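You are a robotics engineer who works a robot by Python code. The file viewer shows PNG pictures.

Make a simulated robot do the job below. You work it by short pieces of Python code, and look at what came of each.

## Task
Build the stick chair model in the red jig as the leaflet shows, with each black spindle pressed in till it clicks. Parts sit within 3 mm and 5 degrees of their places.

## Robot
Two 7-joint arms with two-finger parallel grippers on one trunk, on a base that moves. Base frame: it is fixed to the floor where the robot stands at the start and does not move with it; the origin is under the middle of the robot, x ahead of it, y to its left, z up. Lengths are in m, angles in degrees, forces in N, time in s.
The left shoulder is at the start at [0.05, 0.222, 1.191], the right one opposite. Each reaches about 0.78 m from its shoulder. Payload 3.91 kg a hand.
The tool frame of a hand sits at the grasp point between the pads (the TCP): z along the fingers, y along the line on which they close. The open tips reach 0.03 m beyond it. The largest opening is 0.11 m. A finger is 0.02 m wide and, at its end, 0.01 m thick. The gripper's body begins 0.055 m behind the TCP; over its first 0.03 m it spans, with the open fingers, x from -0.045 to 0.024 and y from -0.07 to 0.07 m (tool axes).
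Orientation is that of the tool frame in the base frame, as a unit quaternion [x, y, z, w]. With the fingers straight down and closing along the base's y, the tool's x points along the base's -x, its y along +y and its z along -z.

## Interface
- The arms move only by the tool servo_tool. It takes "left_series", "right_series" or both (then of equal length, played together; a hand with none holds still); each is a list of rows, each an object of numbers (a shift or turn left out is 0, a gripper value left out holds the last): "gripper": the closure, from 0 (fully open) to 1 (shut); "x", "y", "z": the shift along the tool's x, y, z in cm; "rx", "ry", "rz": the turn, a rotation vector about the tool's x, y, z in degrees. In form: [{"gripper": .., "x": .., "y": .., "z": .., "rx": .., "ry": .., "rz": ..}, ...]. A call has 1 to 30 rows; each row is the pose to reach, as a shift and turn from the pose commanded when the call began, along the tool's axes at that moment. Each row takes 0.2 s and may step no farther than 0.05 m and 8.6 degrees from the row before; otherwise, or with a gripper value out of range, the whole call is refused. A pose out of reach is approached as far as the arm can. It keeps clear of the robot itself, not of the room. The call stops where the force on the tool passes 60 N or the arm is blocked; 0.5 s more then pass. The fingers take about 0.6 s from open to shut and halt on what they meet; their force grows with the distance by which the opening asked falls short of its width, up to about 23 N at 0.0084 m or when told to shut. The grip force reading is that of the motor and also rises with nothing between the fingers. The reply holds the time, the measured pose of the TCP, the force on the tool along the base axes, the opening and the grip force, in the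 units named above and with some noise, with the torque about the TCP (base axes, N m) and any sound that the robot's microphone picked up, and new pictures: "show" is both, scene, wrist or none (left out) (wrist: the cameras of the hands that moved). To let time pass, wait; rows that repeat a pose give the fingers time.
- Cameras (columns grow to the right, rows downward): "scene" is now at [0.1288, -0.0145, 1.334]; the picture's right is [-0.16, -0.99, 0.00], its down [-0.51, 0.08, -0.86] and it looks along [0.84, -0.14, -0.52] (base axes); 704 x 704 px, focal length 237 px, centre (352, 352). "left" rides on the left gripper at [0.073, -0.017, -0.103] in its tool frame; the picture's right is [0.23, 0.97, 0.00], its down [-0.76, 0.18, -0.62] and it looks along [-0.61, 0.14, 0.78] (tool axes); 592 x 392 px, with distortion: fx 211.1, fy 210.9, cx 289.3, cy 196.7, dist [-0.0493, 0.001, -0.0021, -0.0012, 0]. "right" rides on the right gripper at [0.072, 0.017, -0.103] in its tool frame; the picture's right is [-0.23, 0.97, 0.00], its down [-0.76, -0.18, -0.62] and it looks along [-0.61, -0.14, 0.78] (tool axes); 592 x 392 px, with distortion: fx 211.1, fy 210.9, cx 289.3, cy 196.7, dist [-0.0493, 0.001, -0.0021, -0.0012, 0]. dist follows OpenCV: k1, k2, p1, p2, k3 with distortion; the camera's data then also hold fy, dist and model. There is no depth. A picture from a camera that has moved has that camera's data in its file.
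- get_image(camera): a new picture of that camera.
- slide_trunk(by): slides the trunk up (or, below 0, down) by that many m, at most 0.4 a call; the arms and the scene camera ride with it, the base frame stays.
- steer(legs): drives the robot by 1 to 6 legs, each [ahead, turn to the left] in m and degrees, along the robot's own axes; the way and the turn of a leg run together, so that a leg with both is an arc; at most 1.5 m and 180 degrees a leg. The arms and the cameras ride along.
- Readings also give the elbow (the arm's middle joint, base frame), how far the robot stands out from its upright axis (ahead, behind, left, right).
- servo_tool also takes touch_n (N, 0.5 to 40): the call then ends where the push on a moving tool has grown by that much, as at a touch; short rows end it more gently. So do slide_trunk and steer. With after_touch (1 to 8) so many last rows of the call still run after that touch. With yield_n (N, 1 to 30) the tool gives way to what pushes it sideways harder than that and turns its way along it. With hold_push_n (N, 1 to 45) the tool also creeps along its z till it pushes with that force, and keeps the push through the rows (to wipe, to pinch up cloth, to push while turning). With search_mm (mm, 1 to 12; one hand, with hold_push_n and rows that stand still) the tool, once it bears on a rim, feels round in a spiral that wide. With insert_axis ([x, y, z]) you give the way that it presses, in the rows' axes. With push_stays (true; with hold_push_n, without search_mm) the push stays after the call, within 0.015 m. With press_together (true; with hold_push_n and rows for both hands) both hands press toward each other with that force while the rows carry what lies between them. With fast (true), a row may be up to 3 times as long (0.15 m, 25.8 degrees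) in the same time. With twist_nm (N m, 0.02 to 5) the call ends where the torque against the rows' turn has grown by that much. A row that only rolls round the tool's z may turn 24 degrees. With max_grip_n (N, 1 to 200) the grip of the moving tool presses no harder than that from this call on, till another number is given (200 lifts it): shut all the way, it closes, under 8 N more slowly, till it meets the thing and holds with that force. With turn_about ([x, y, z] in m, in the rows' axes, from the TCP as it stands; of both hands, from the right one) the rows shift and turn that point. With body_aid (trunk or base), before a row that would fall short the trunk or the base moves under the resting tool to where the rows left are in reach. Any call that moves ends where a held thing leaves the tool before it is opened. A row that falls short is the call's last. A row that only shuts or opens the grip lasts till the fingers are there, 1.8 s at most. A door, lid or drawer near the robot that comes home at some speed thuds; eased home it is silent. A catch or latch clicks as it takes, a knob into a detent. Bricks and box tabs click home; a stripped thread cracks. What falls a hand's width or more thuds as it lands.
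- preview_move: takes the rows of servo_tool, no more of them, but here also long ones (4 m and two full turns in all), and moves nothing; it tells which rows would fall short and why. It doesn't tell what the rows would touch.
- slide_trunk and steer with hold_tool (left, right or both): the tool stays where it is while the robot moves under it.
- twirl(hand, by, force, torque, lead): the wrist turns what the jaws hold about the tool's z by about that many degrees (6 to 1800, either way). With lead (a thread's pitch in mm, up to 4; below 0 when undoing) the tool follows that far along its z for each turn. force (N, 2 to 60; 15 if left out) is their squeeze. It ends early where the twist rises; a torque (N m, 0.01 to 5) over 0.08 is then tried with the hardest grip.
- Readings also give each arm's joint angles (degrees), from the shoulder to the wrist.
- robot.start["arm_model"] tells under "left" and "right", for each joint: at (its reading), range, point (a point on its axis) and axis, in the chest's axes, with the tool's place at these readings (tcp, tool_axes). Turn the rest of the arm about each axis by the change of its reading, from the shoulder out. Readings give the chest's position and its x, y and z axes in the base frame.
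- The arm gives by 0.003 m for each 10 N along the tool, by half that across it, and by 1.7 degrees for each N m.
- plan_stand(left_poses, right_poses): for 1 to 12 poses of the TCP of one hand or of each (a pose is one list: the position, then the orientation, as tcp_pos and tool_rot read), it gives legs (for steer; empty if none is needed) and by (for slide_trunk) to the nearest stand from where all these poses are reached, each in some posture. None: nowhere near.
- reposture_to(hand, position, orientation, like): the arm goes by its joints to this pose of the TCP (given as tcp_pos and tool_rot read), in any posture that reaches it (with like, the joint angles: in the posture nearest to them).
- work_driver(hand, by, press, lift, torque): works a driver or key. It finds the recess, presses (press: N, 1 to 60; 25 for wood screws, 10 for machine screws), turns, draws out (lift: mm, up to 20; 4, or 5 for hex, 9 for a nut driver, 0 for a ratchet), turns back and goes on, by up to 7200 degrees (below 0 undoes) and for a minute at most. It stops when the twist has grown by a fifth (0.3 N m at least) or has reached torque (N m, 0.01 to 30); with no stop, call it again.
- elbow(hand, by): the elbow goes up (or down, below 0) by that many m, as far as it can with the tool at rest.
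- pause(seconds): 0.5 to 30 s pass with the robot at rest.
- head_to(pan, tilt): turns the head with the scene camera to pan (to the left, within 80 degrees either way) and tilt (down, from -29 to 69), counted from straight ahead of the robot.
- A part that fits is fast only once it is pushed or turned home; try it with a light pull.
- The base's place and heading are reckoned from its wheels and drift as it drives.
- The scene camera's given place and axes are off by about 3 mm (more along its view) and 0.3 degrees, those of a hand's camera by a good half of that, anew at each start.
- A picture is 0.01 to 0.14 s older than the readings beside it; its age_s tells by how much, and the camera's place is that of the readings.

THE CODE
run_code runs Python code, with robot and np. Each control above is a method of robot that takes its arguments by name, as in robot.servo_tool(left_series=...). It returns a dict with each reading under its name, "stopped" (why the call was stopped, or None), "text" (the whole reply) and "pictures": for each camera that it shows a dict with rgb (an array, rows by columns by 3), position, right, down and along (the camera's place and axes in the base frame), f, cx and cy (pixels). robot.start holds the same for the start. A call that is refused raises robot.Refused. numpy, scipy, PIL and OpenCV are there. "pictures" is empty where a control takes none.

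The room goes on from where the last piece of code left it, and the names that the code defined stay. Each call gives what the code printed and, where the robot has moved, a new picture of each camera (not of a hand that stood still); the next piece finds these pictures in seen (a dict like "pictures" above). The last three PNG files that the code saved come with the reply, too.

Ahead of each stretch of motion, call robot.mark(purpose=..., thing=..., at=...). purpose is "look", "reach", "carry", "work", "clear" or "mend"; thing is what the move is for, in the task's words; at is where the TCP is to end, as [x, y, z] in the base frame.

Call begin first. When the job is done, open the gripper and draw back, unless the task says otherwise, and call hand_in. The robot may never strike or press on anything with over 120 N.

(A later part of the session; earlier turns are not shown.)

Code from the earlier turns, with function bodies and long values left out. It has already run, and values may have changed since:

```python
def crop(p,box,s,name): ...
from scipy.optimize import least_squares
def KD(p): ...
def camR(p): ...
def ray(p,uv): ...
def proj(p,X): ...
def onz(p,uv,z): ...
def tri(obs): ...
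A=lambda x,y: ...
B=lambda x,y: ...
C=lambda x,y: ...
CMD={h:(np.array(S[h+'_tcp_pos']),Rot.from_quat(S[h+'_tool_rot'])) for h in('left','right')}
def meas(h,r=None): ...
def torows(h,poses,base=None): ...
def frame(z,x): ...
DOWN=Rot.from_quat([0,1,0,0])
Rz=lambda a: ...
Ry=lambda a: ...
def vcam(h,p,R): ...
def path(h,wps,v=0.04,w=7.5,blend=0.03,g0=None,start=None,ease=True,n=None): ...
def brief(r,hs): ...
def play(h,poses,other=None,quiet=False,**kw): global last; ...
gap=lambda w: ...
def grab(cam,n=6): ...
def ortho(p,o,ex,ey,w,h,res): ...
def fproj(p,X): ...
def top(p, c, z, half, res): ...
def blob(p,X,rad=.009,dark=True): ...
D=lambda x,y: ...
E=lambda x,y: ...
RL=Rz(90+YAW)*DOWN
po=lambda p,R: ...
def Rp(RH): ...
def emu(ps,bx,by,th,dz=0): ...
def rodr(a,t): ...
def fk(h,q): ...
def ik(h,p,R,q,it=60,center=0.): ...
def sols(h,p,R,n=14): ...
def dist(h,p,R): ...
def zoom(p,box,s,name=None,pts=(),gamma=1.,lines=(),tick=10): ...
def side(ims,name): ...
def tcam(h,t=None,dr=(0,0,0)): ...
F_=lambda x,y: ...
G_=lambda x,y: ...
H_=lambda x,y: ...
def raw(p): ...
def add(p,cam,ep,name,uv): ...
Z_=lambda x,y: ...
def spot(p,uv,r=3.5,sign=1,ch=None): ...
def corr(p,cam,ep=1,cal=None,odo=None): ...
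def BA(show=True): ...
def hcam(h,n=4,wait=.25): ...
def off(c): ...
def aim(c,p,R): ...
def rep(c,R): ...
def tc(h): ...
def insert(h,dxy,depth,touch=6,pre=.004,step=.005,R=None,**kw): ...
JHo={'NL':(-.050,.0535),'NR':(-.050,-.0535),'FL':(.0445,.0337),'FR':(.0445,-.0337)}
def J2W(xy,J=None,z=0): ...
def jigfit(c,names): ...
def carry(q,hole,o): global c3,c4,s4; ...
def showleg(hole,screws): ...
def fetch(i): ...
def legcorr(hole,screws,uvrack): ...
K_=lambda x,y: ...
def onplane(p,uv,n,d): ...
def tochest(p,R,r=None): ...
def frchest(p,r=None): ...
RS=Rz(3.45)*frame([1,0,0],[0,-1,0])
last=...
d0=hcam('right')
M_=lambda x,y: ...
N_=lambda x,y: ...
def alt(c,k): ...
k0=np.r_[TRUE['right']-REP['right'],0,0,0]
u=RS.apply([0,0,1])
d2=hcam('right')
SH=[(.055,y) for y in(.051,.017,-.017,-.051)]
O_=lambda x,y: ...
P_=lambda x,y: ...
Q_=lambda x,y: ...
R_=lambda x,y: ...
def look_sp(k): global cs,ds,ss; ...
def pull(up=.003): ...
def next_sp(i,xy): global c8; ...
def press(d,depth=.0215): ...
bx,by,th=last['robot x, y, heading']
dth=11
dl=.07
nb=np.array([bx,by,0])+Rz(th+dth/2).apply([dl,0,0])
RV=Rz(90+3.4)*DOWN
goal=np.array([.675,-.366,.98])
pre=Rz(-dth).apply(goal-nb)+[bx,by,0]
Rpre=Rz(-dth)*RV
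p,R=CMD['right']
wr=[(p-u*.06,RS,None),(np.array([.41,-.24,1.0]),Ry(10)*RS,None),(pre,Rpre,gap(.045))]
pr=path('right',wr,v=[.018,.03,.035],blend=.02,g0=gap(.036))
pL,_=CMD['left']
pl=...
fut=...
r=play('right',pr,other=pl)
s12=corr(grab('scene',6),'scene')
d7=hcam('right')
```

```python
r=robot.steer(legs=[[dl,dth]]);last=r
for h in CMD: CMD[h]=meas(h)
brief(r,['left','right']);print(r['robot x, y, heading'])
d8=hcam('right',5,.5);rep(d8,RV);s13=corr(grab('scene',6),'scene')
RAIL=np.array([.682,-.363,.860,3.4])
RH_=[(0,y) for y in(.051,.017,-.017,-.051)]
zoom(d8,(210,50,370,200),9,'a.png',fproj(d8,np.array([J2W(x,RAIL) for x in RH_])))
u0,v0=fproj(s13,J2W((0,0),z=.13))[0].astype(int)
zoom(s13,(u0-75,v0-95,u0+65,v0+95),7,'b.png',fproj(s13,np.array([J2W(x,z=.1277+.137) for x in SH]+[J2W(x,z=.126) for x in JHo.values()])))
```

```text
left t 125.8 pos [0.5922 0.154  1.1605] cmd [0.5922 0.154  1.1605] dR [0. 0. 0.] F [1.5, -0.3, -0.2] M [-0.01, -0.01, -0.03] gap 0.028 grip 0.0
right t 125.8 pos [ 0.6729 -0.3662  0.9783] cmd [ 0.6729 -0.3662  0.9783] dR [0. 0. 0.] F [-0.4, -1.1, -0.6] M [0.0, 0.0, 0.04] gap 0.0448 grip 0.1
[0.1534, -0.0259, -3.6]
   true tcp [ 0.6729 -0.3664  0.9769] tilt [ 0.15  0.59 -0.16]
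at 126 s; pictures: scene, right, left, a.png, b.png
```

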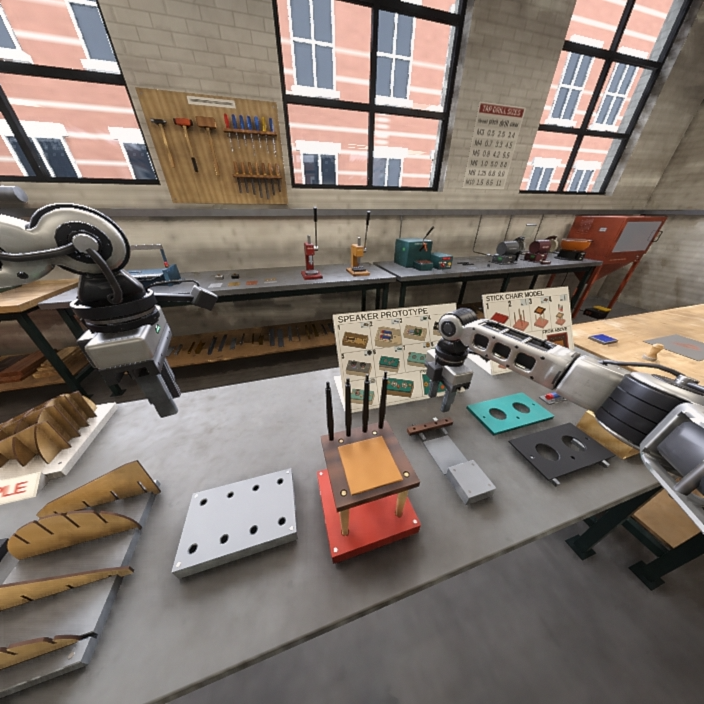

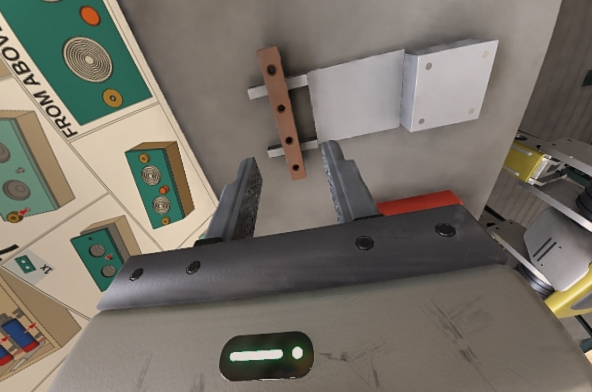

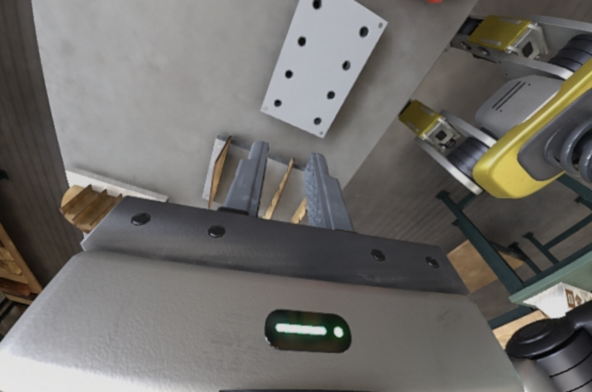

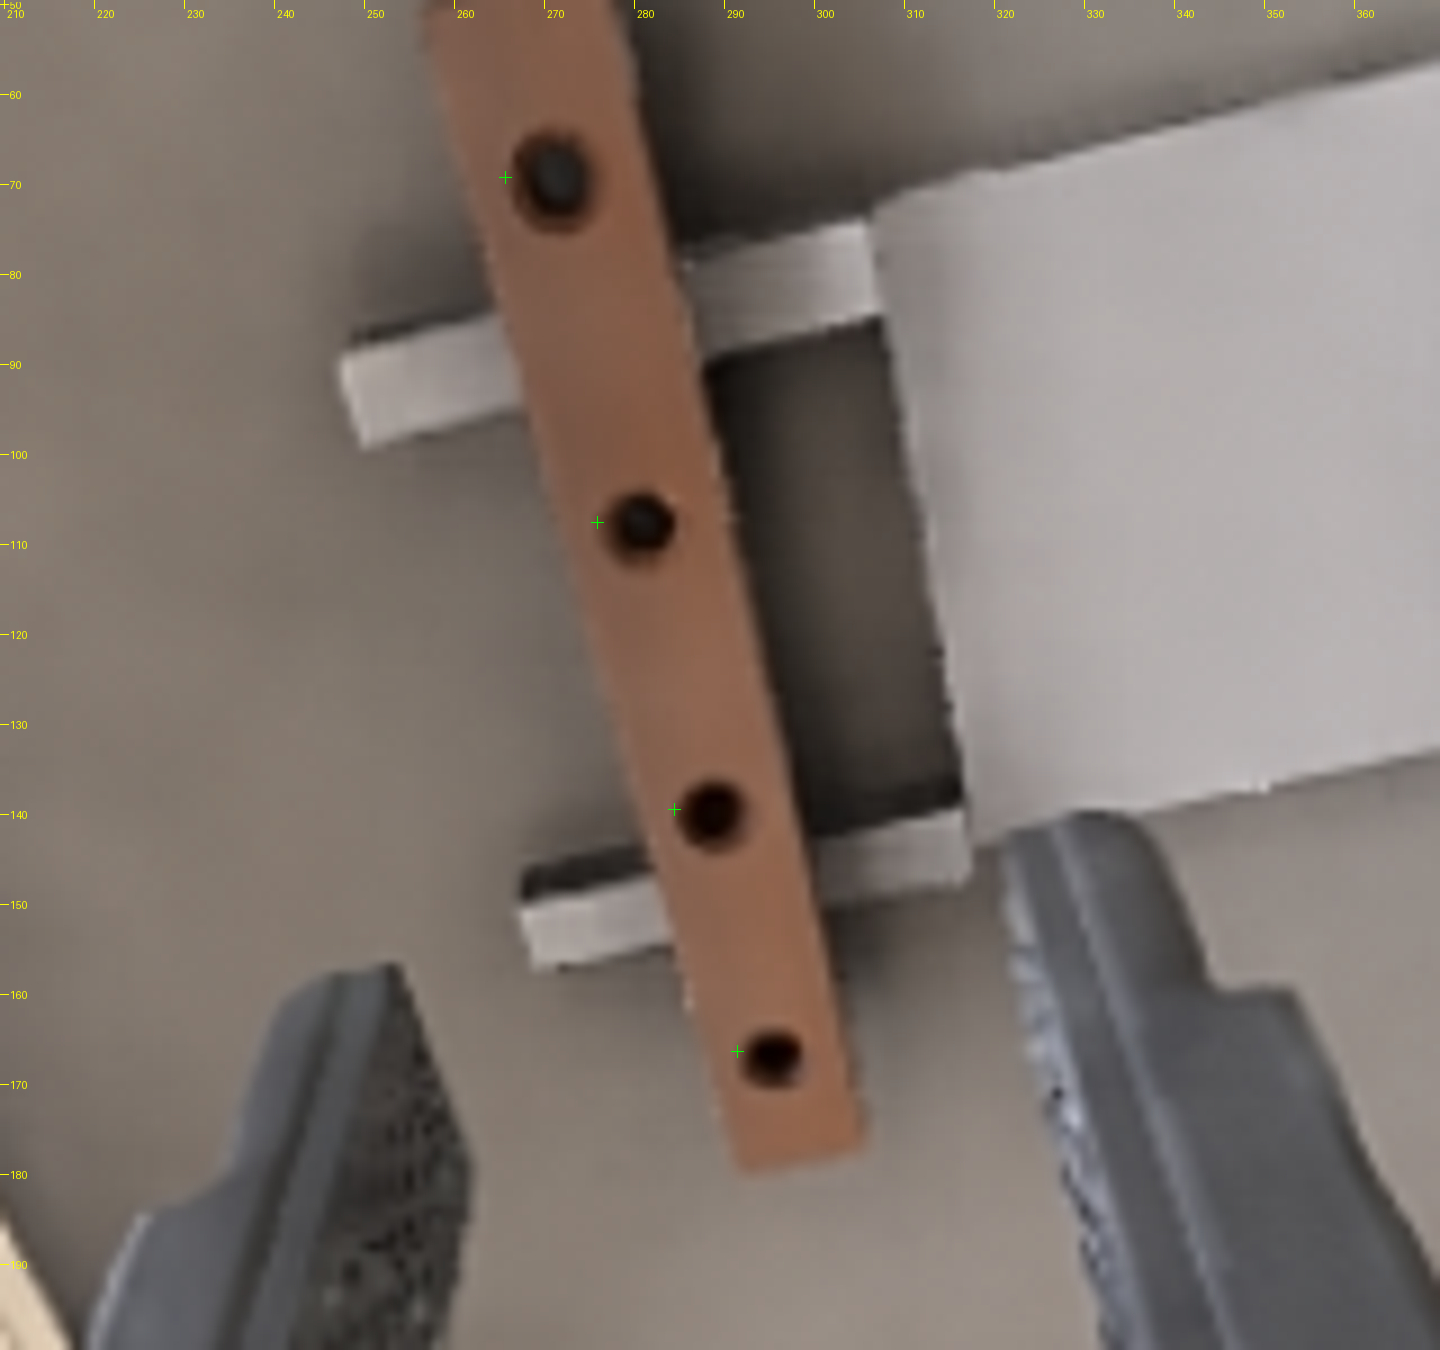

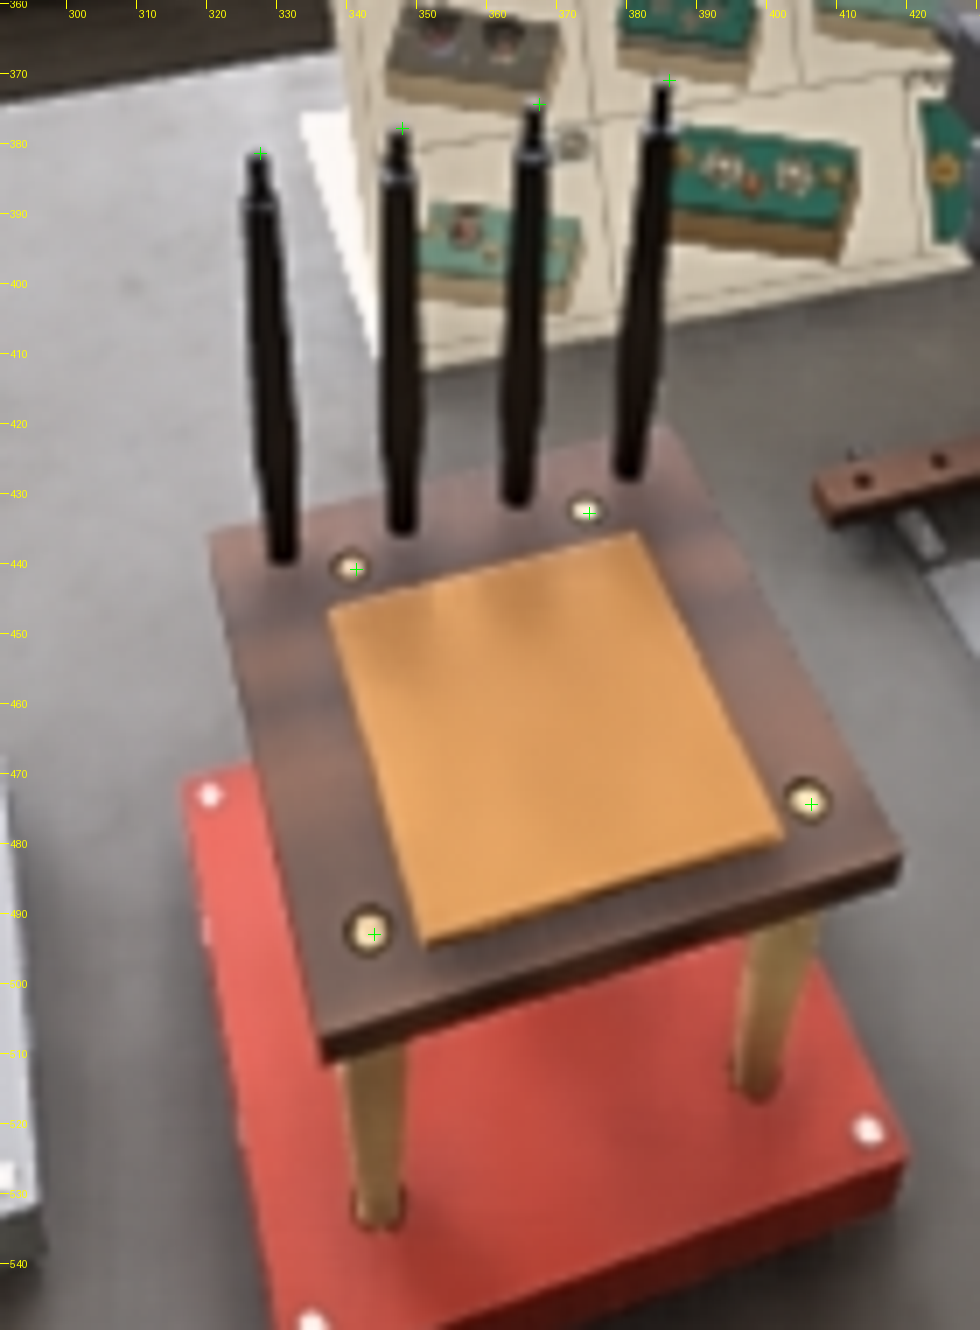

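```python
T_=lambda x,y:(210+x/9-.5,50+y/9-.5)
ruv=[T_(773,1058),T_(712,817),T_(641,528),T_(555,182)]
s6r=[(165,227),(270,187),(369,150),(464,111)];d0r=[(120,678),(124,543),(129,398),(133,236)]
for a,b_,c_ in zip(ruv,s6r,d0r):
    X=onz(d8,a,.860);uv=spot(s13,fproj(s13,X)[0],2.5,-1,[1,0,0])
    print(X,tri([(d8,a),(s13,uv)]),tri([(d8,a),(alt(d0,k0),N_(*c_))])[0])
a=alt(d0,k0)
print('rail near face R end',onplane(a,N_(153,140),[1,0,0],.672),onplane(a,N_(215,133),[1,0,0],.672))
print('from d2',onplane(d2,(220+371/5.5-.5,197/5.5-.5),[1,0,0],.672),onplane(d2,(220+427/5.5-.5,180/5.5-.5),[1,0,0],.672))
print('ends',onz(d8,T_(738,1175),.86),onz(d8,T_(868,1150),.86),'plate edge',onz(d8,T_(925,560),.843),'runners',onz(d8,T_(800,337),.848),onz(d8,T_(880,822),.848))
U_=lambda x,y:(u0-75+x/7-.5,v0-95+y/7-.5);V_=lambda x,y:(255+x/9-.5,335+y/9-.5)
for t13,t12,b13 in[((260,201),(192,326),(283,555)),((398,175),(358,284),(402,526)),((532,152),(511,242),(517,498)),((660,128),(658,203),(628,473))]:
    print(tri([(s13,U_(*t13)),(s12,V_(*t12))]),onz(s13,U_(*t13),1.12),onz(s13,U_(*b13),.9974))
zoom(s13,(315,360,400,400),16,'a.png')
```

```text
[ 0.6747 -0.3103  0.86  ] (array([ 0.6757, -0.3107,  0.8626]), [array([-0.9,  0.9]), array([0.4, 0.4])]) [ 0.6742 -0.3138  0.8668]
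[ 0.6767 -0.3443  0.86  ] (array([ 0.6779, -0.3445,  0.8629]), [array([-1.1,  1.2]), array([0.5, 0.4])]) [ 0.6762 -0.3474  0.8671]
[ 0.6785 -0.3786  0.86  ] (array([ 0.6797, -0.3783,  0.8636]), [array([-1.3,  1.5]), array([0.6, 0.4])]) [ 0.678  -0.3806  0.8671]
[ 0.6803 -0.4127  0.86  ] (array([ 0.6814, -0.412 ,  0.864 ]), [array([-1.2,  1.8]), array([0.6, 0.3])]) [ 0.6798 -0.4138  0.8672]
rail near face R end [ 0.672  -0.4331  0.8667] [ 0.672  -0.4317  0.8536]
from d2 [ 0.672  -0.4299  0.8656] [ 0.672  -0.4302  0.8528]
ends [ 0.6822 -0.293   0.86  ] [ 0.6642 -0.2939  0.86  ] plate edge [ 0.6474 -0.3645  0.843 ] runners [ 0.6585 -0.3921  0.848 ] [ 0.6568 -0.3348  0.848 ]
(array([ 0.5891, -0.0753,  1.1184]), [array([ 0., -0.]), array([-0.,  0.])]) [ 0.5872 -0.075   1.12  ] [ 0.5851 -0.0748  0.9974]
(array([ 0.5958, -0.1102,  1.1148]), [array([ 0.1, -0. ]), array([-0.1,  0. ])]) [ 0.5894 -0.1087  1.12  ] [ 0.5873 -0.1084  0.9974]
(array([ 0.5922, -0.1431,  1.1189]), [array([ 0., -0.]), array([-0.,  0.])]) [ 0.5907 -0.1425  1.12  ] [ 0.5895 -0.1422  0.9974]
(array([ 0.5955, -0.1776,  1.118 ]), [array([ 0.1, -0.1]), array([-0.1,  0.1])]) [ 0.5929 -0.1764  1.12  ] [ 0.591  -0.1757  0.9974]
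at 126 s; pictures: a.png
```

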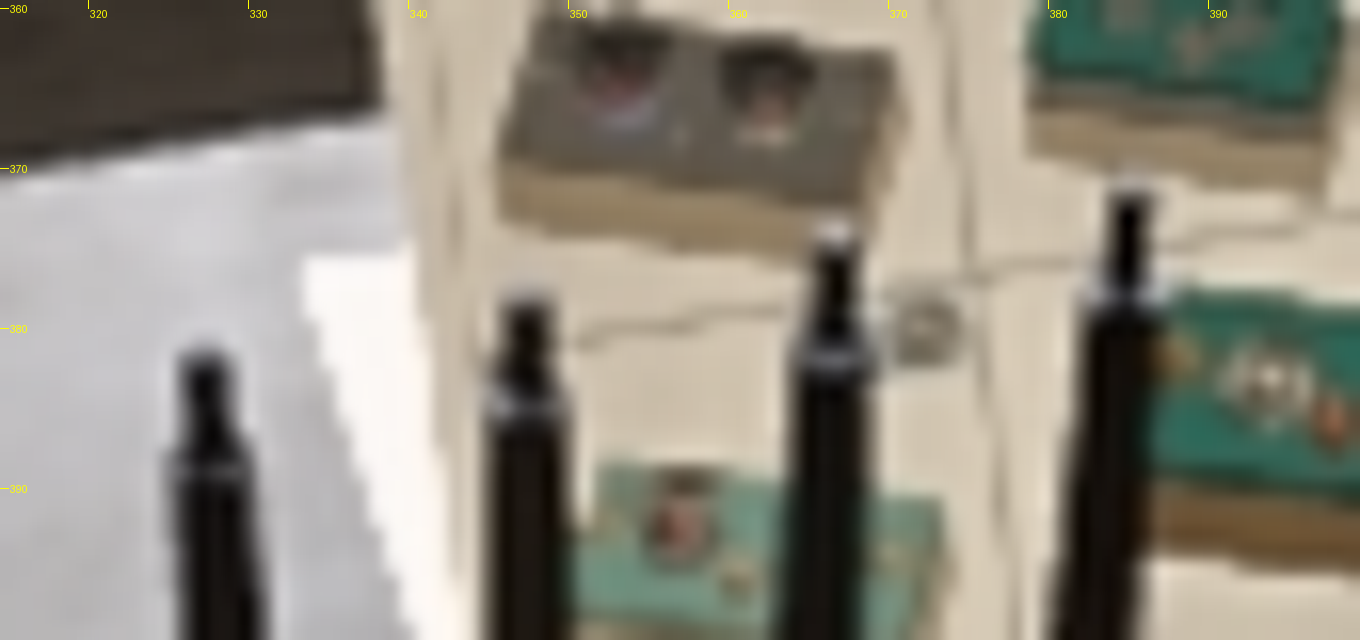

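```python
RV=Rz(90+3.2)*DOWN
pg,Rg=aim(d8,[.6772,-.3627,.880],RV)
r=play('right',path('right',[(pg+[0,0,.05],Rg,gap(.036)),(pg,Rg,None)],v=[.025,.016],blend=.01))
d9=hcam('right');rep(d9,RV)
zoom(d9,(210,50,370,230),7.5,'a.png',fproj(tc('right'),np.array([[x,0,d9['tcp'][2]-.864] for x in(.0506,.0169,-.0169,-.0506)])))
```

```text
right t 127.6 pos [ 0.6774 -0.3621  0.8812] cmd [ 0.6772 -0.3625  0.8814] dR [0.09 0.02 0.2 ] F [-0.6, 0.5, -0.4] M [0.03, 0.0, -0.01] gap 0.0363 grip 0.1
  stopped: None {"right joints allow a turn about the tool's z of": [250.0, -90.0]}
   true tcp [ 0.6784 -0.3621  0.8799] tilt [0.   0.11 0.02]
at 128 s; pictures: scene, right, a.png
```

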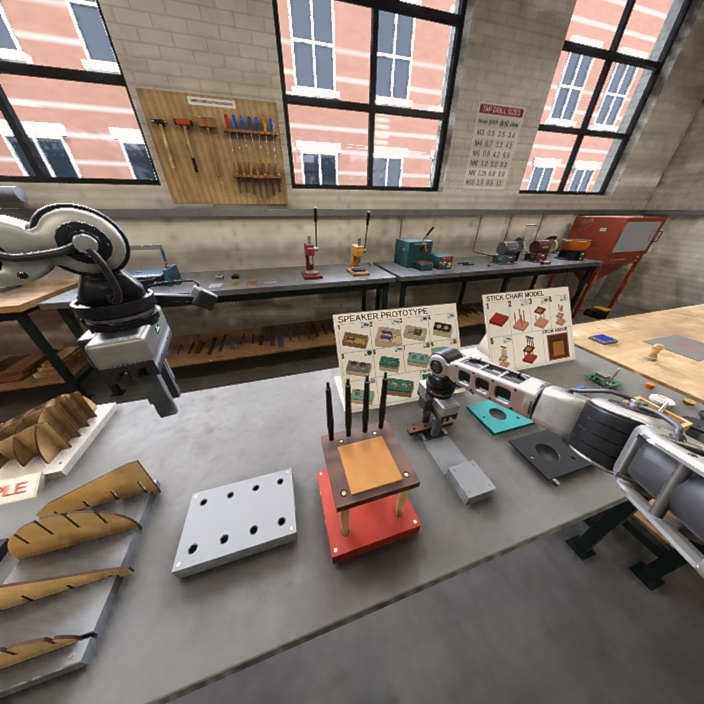

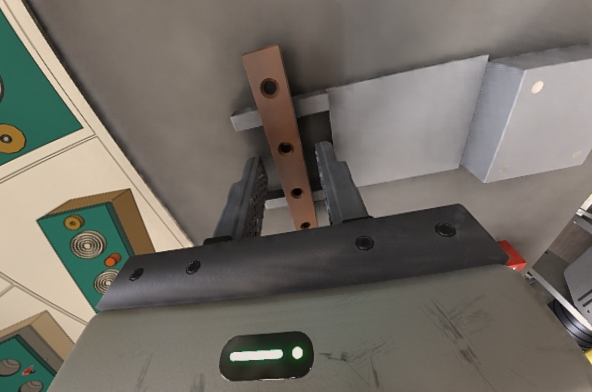

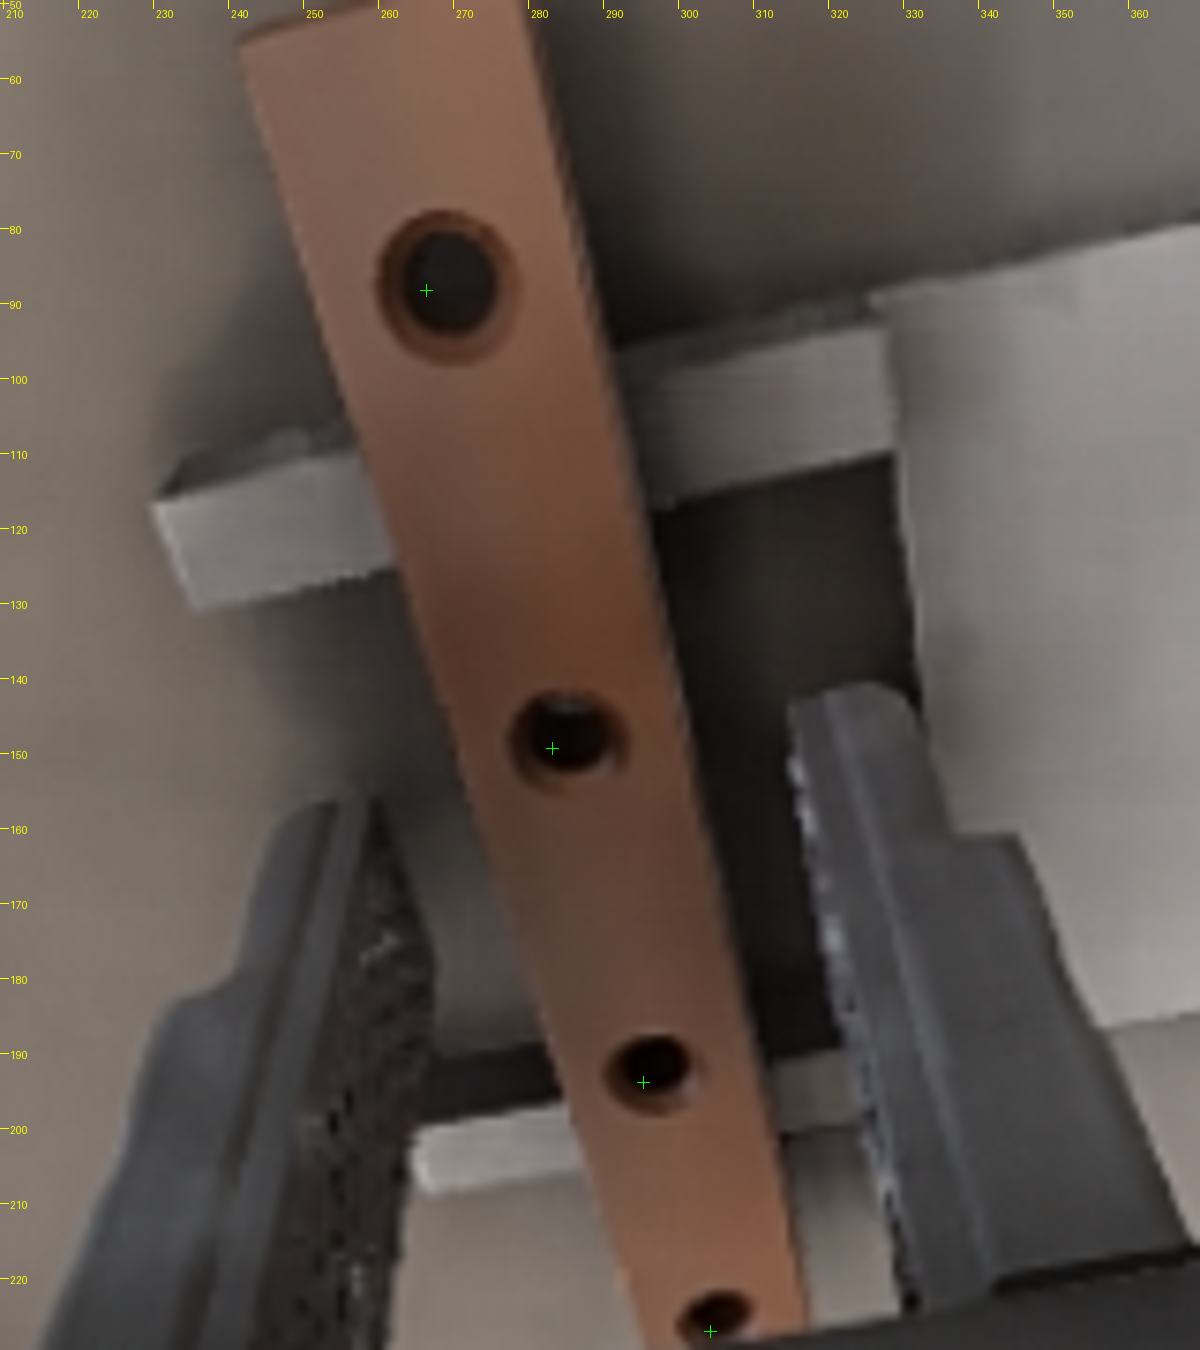

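```python
pg=pg+[-.001,0,0]
r=play('right',[(pg,Rg,gap(.026)),(pg,Rg,gap(.018)),(pg,Rg,1.),(pg,Rg,1.)])
assert .015<r['right_finger_gap']<.02
robot.mark(purpose='carry',thing='top rail',at=[.59,-.126,1.15])
pw=np.array([.611,-.127,1.176])
r=play('right',path('right',[(pg+[0,0,.03],Rg,None),([.66,-.33,1.185],Rg,None),([.62,-.16,1.185],Rg,None),(pw,Rg,None)],v=[.014,.038,.035,.018],blend=.04))
d10=hcam('right',6);rep(d10,RV);s14=corr(grab('scene',6),'scene')
ST=np.array([J2W((.055,y),z=.1277+.136)+[0,.001,0] for y in(.0506,.0169,-.0169,-.0506)])
zoom(d10,(220,30,400,230),7,'a.png',fproj(d10,ST),gamma=.7)
zoom(s14,(305,335,410,400),13,'b.png')
```

```text
right t 128.6 pos [ 0.6773 -0.3617  0.8811] cmd [ 0.6762 -0.3625  0.8814] dR [ 0.01 -0.06  0.2 ] F [0.8, 0.7, -0.7] M [0.03, 0.03, -0.01] gap 0.0169 grip 23.0
  stopped: None {'left_mean force': [-0.19, -0.16, 0.36], 'right_mean force': [0.09, 0.07, 0.08], "right joints allow a turn about the tool's z of": [250.0, -90.0]}
right t 132.7 pos [ 0.6106 -0.1253  1.1754] cmd [ 0.611 -0.127  1.176] dR [ 0.01 -0.06  0.2 ] F [0.2, -0.3, -0.3] M [0.02, 0.0, -0.03] gap 0.0169 grip 22.6
  stopped: None {"right joints allow a turn about the tool's z of": [210.0, -140.0]}
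   true tcp [ 0.6107 -0.1265  1.176 ] tilt [-0.04  0.02  0.06]
at 133 s; pictures: scene, right, a.png, b.png
```

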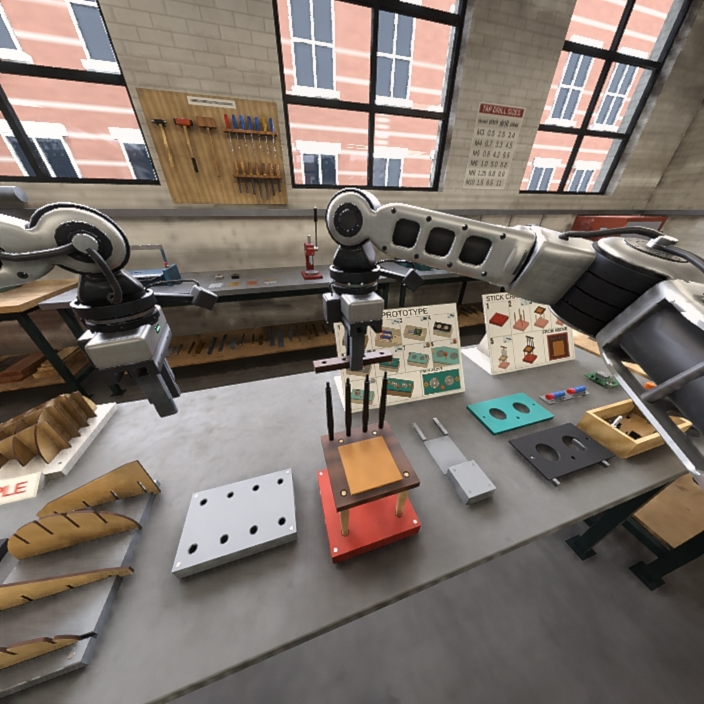

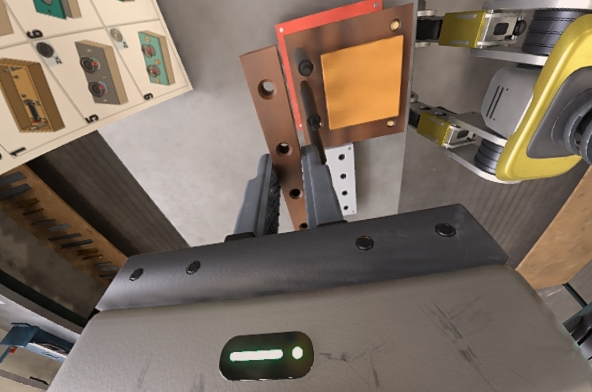

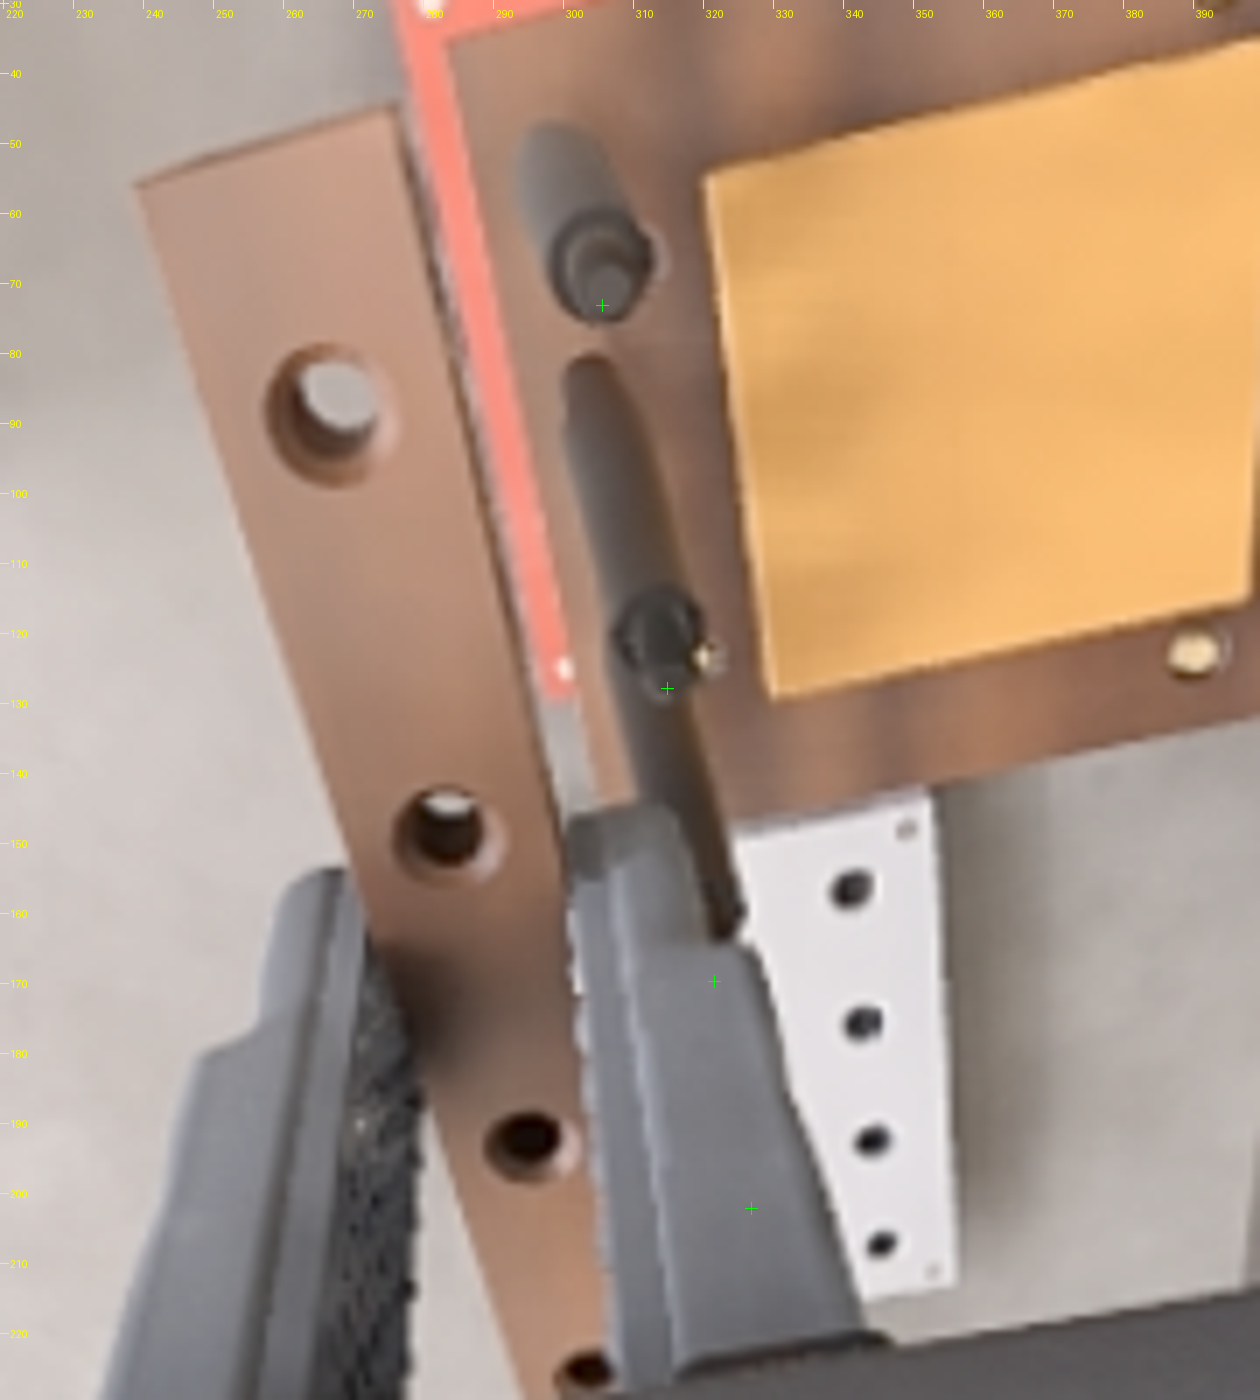

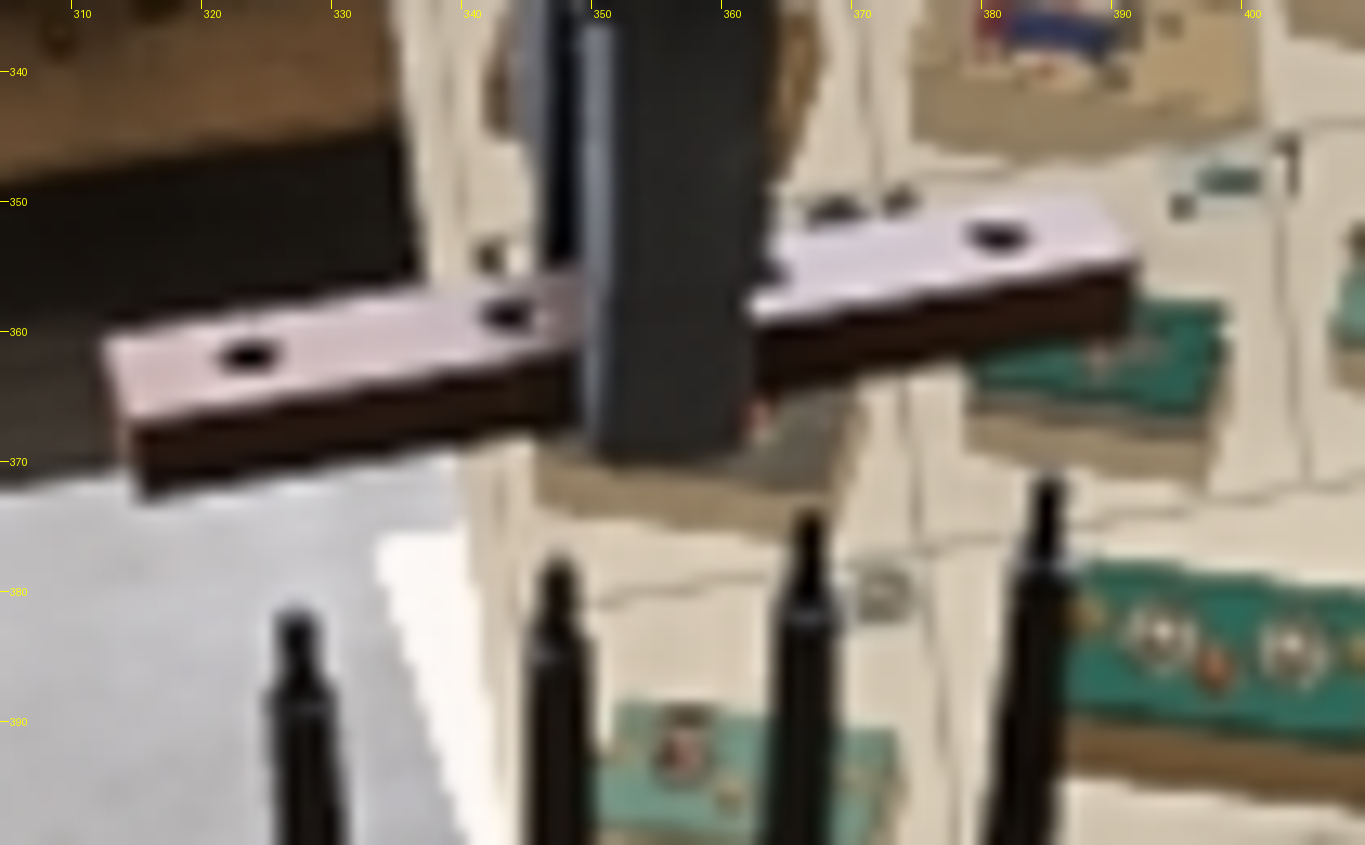

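```python
W_=lambda x,y:(220+x/7-.5,30+y/7-.5);X_=lambda x,y:(305+x/13-.5,335+y/13-.5)
huv=[W_(589,1373),W_(532,1147),W_(449,838),W_(332,415)]
ys=np.array([.0506,.0169,-.0169,-.0506])
s=least_squares(lambda J:(fproj(d10,np.array([J2W((0,y),J) for y in ys]))-huv).ravel(),[.61,-.127,1.16,3.2],x_scale=[.001,.001,.001,.1]);RJ=s.x;print('rail',RJ,s.fun.round(2))
for i,uv in[(0,(248,356)),(1,(508,315)),(3,(998,236))]: print('hole',i,tri([(d10,huv[i]),(s14,X_(*uv))]))
for i,a,uv in[(2,(664,676),(809,516)),(3,(603,290),(1048,480))]: print('top',i,tri([(d10,W_(*a)),(s14,X_(*uv))]),onz(d10,W_(*a),1.1335))
for i,a,uv in[(2,(660,633),(807,609)),(3,(601,260),(1044,562))]: print('shoulder',i,tri([(d10,W_(*a)),(s14,X_(*uv))]),onz(d10,W_(*a),1.12))
for uv in[(296,614),(558,564),(809,516),(1048,480)]: print(onz(s14,X_(*uv),1.1335))
k1,k2=onz(d10,W_(704,175),1.001),onz(d10,W_(772,699),1.001);print('cushion back edge',k1,k2,np.degrees(np.arctan2(*(k1-k2)[:2]*[1,-1])))
for uv in[(395,25),W_(1193,652)]: print(onz(d10,spot(d10,uv,6,1),.9965))
```

```text
rail [ 0.6108 -0.1258  1.1583  3.098 ] [ 0.36  0.39 -0.32 -0.31 -0.27 -0.17  0.23  0.12]
hole 0 (array([ 0.6088, -0.0738,  1.1574]), [array([-0.4,  1. ]), array([0.3, 0.4])])
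hole 1 (array([ 0.6102, -0.1075,  1.158 ]), [array([-0.4,  1. ]), array([0.4, 0.3])])
hole 3 (array([ 0.6141, -0.1755,  1.1586]), [array([-0.6,  2.2]), array([0.6, 0.2])])
top 2 (array([ 0.5913, -0.1434,  1.134 ]), [array([-0.5,  1.2]), array([0.5, 0.2])]) [ 0.5909 -0.144   1.1335]
top 3 (array([ 0.5929, -0.1767,  1.1335]), [array([-0.5,  1.6]), array([0.5, 0.1])]) [ 0.5925 -0.1775  1.1335]
shoulder 2 (array([ 0.5903, -0.1429,  1.1198]), [array([-0.2,  0.6]), array([0.2, 0.1])]) [ 0.5901 -0.1434  1.12  ]
shoulder 3 (array([ 0.5922, -0.1771,  1.1202]), [array([-0.5,  1.7]), array([0.6, 0.1])]) [ 0.5918 -0.178   1.12  ]
[ 0.5872 -0.0751  1.1335]
[ 0.5899 -0.109   1.1335]
[ 0.5926 -0.1429  1.1335]
[ 0.5933 -0.176   1.1335]
cushion back edge [ 0.5692 -0.1722  1.001 ] [ 0.564  -0.0859  1.001 ] 3.4985539251539683
[ 0.4887 -0.1867  0.9965]
[ 0.483  -0.08    0.9965]
at 133 s; pictures: none, as the robot has not moved
```

```python
p=CMD['right'][0]+[-.0213,-.0013,-.007];Rg2=Rz(.2)*Rg
r=play('right',path('right',[(p+[0,0,.004],Rg2,None),(p,Rg2,None)],v=[.009,.004],blend=.004))
d11=hcam('right',6);rep(d11,RV);s15=corr(grab('scene',6),'scene')
Ht=d10['R'].inv().apply(np.array([J2W((0,y),RJ) for y in ys])-d10['tcp'])
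Hw=d11['tcp']+d11['R'].apply(Ht);print(Hw)
for X in[[.4887,-.1867,.9965],[.483,-.08,.9965]]: print(onz(d11,spot(d11,fproj(d11,np.array(X))[0],6,1),.9965)-X)
ring=lambda c,rr:np.array([[c[0]+rr*np.cos(a),c[1]+rr*np.sin(a),c[2]] for a in np.linspace(0,6.283,25)])
zoom(d11,(235,40,335,160),11,'a.png',lines=[fproj(d11,ring(np.r_[Hw[3,:2],1.1335],.0025))],gamma=.7)
zoom(s15,(305,335,410,400),13,'b.png')
```

```text
right t 133.9 pos [ 0.5901 -0.1277  1.1694] cmd [ 0.5897 -0.1283  1.169 ] dR [ 0.01 -0.06 -0.  ] F [-0.6, -0.1, -0.7] M [0.02, 0.01, -0.02] gap 0.0169 grip 23.2
  stopped: None {"right joints allow a turn about the tool's z of": [230.0, -140.0]}
   true tcp [ 0.5895 -0.1284  1.1672] tilt [-0.01  0.03 -0.05]
[[ 0.587  -0.0771  1.1494]
 [ 0.5887 -0.1108  1.1494]
 [ 0.5905 -0.1445  1.1494]
 [ 0.5923 -0.1782  1.1494]]
[-0.0003 -0.0001  0.    ]
[-0.0004 -0.0006  0.    ]
at 134 s; pictures: scene, right, a.png, b.png
```

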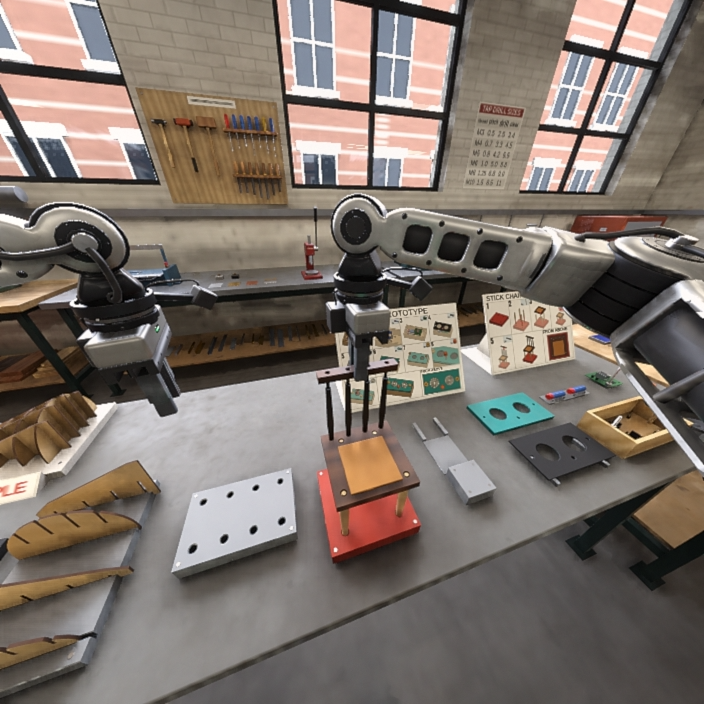

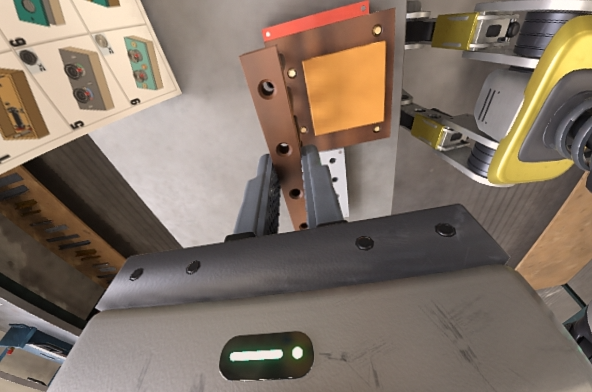

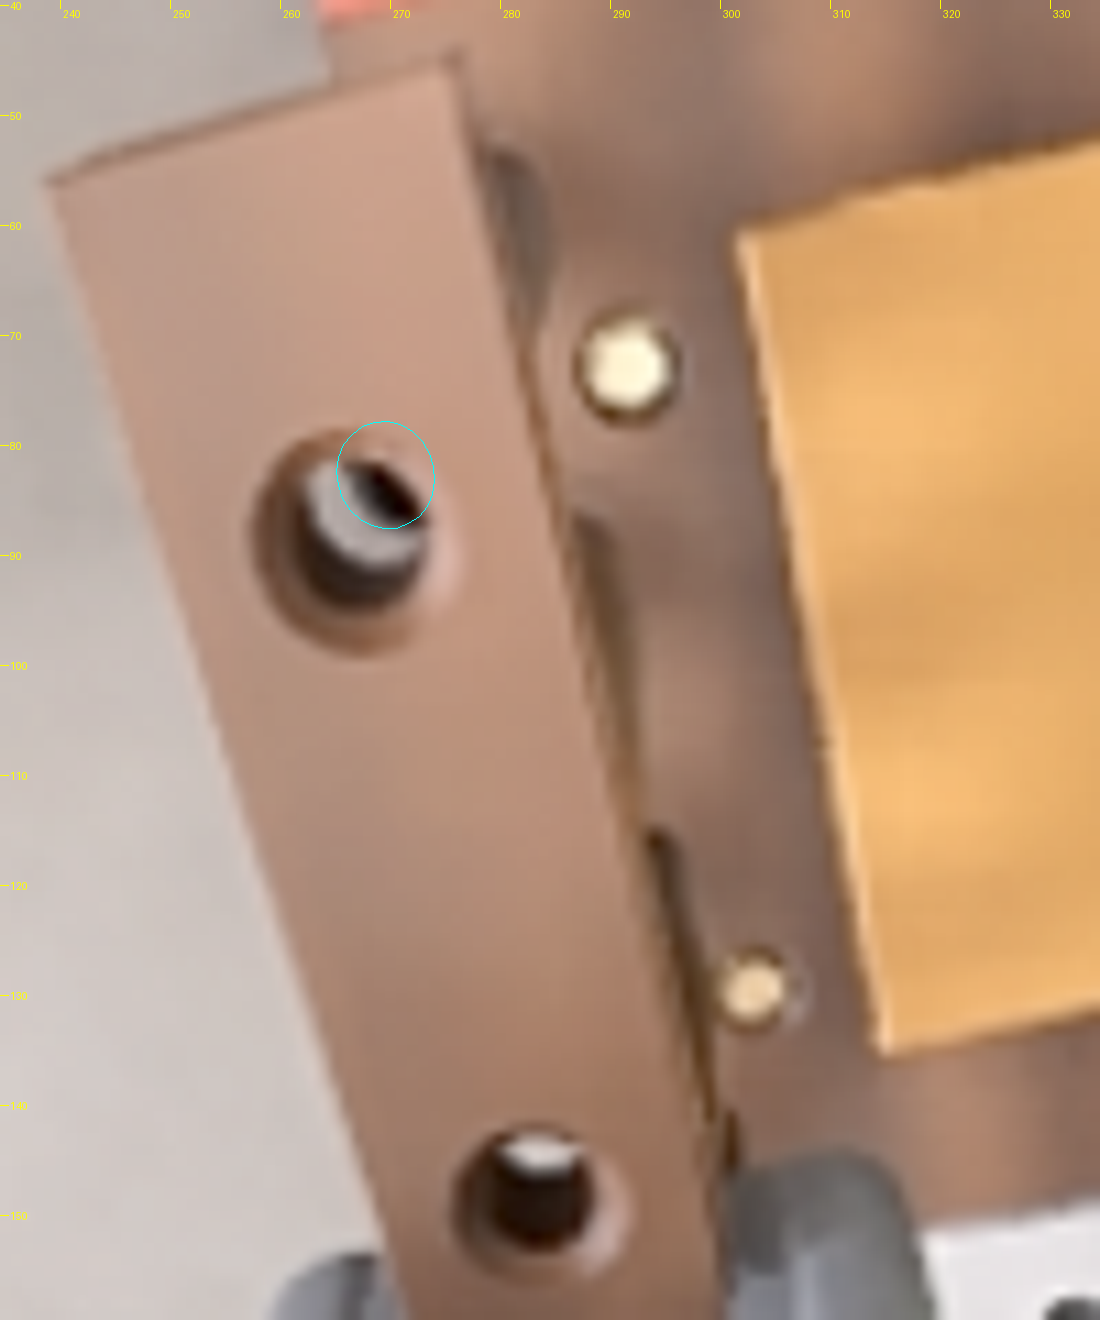

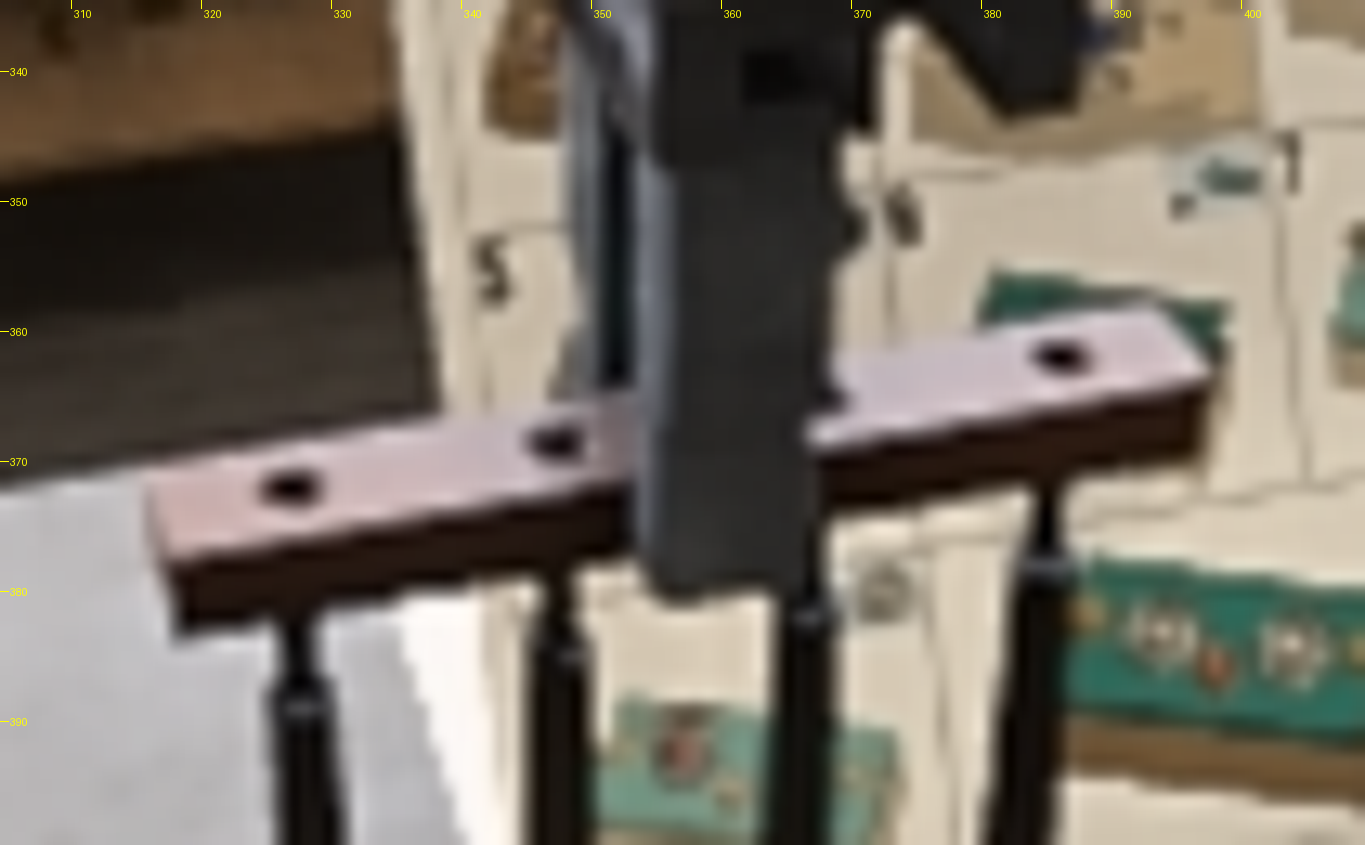

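```python
z0=meas('right')[0][2]
r=insert('right',(-.0004,0),.022,touch=4,pre=.002,step=.0025)
print('sank',z0-meas('right')[0][2])
d12=hcam('right',6);rep(d12,RV);s16=corr(grab('scene',6),'scene')
zoom(d12,(235,40,335,230),7,'a.png',gamma=.7)
zoom(s16,(300,345,430,520),8,'b.png')
```

```text
right t 136.4 pos [ 0.5894 -0.1283  1.1513] cmd [ 0.5894 -0.1283  1.1513] dR [0. 0. 0.] F [-0.3, 0.0, 0.6] M [0.01, 0.04, 0.0] gap 0.0169 grip 23.0
  stopped: stopped in row 10 (right hand): the force on the tool changed by as much as was asked; the commanded pose now lies on the row's line, as far along as the tool got {"right joints allow a turn about the tool's z of": [230.0, -140.0], 'stopped in row 10 (right hand)': "the force on the tool changed by as much as was asked; the commanded pose now lies on the row's line, as far along as the tool got"}
sank 0.018100000000000005
   true tcp [ 0.5897 -0.1281  1.1512] tilt [-0.01  0.07  0.11]
at 136 s; pictures: scene, right, a.png, b.png
```

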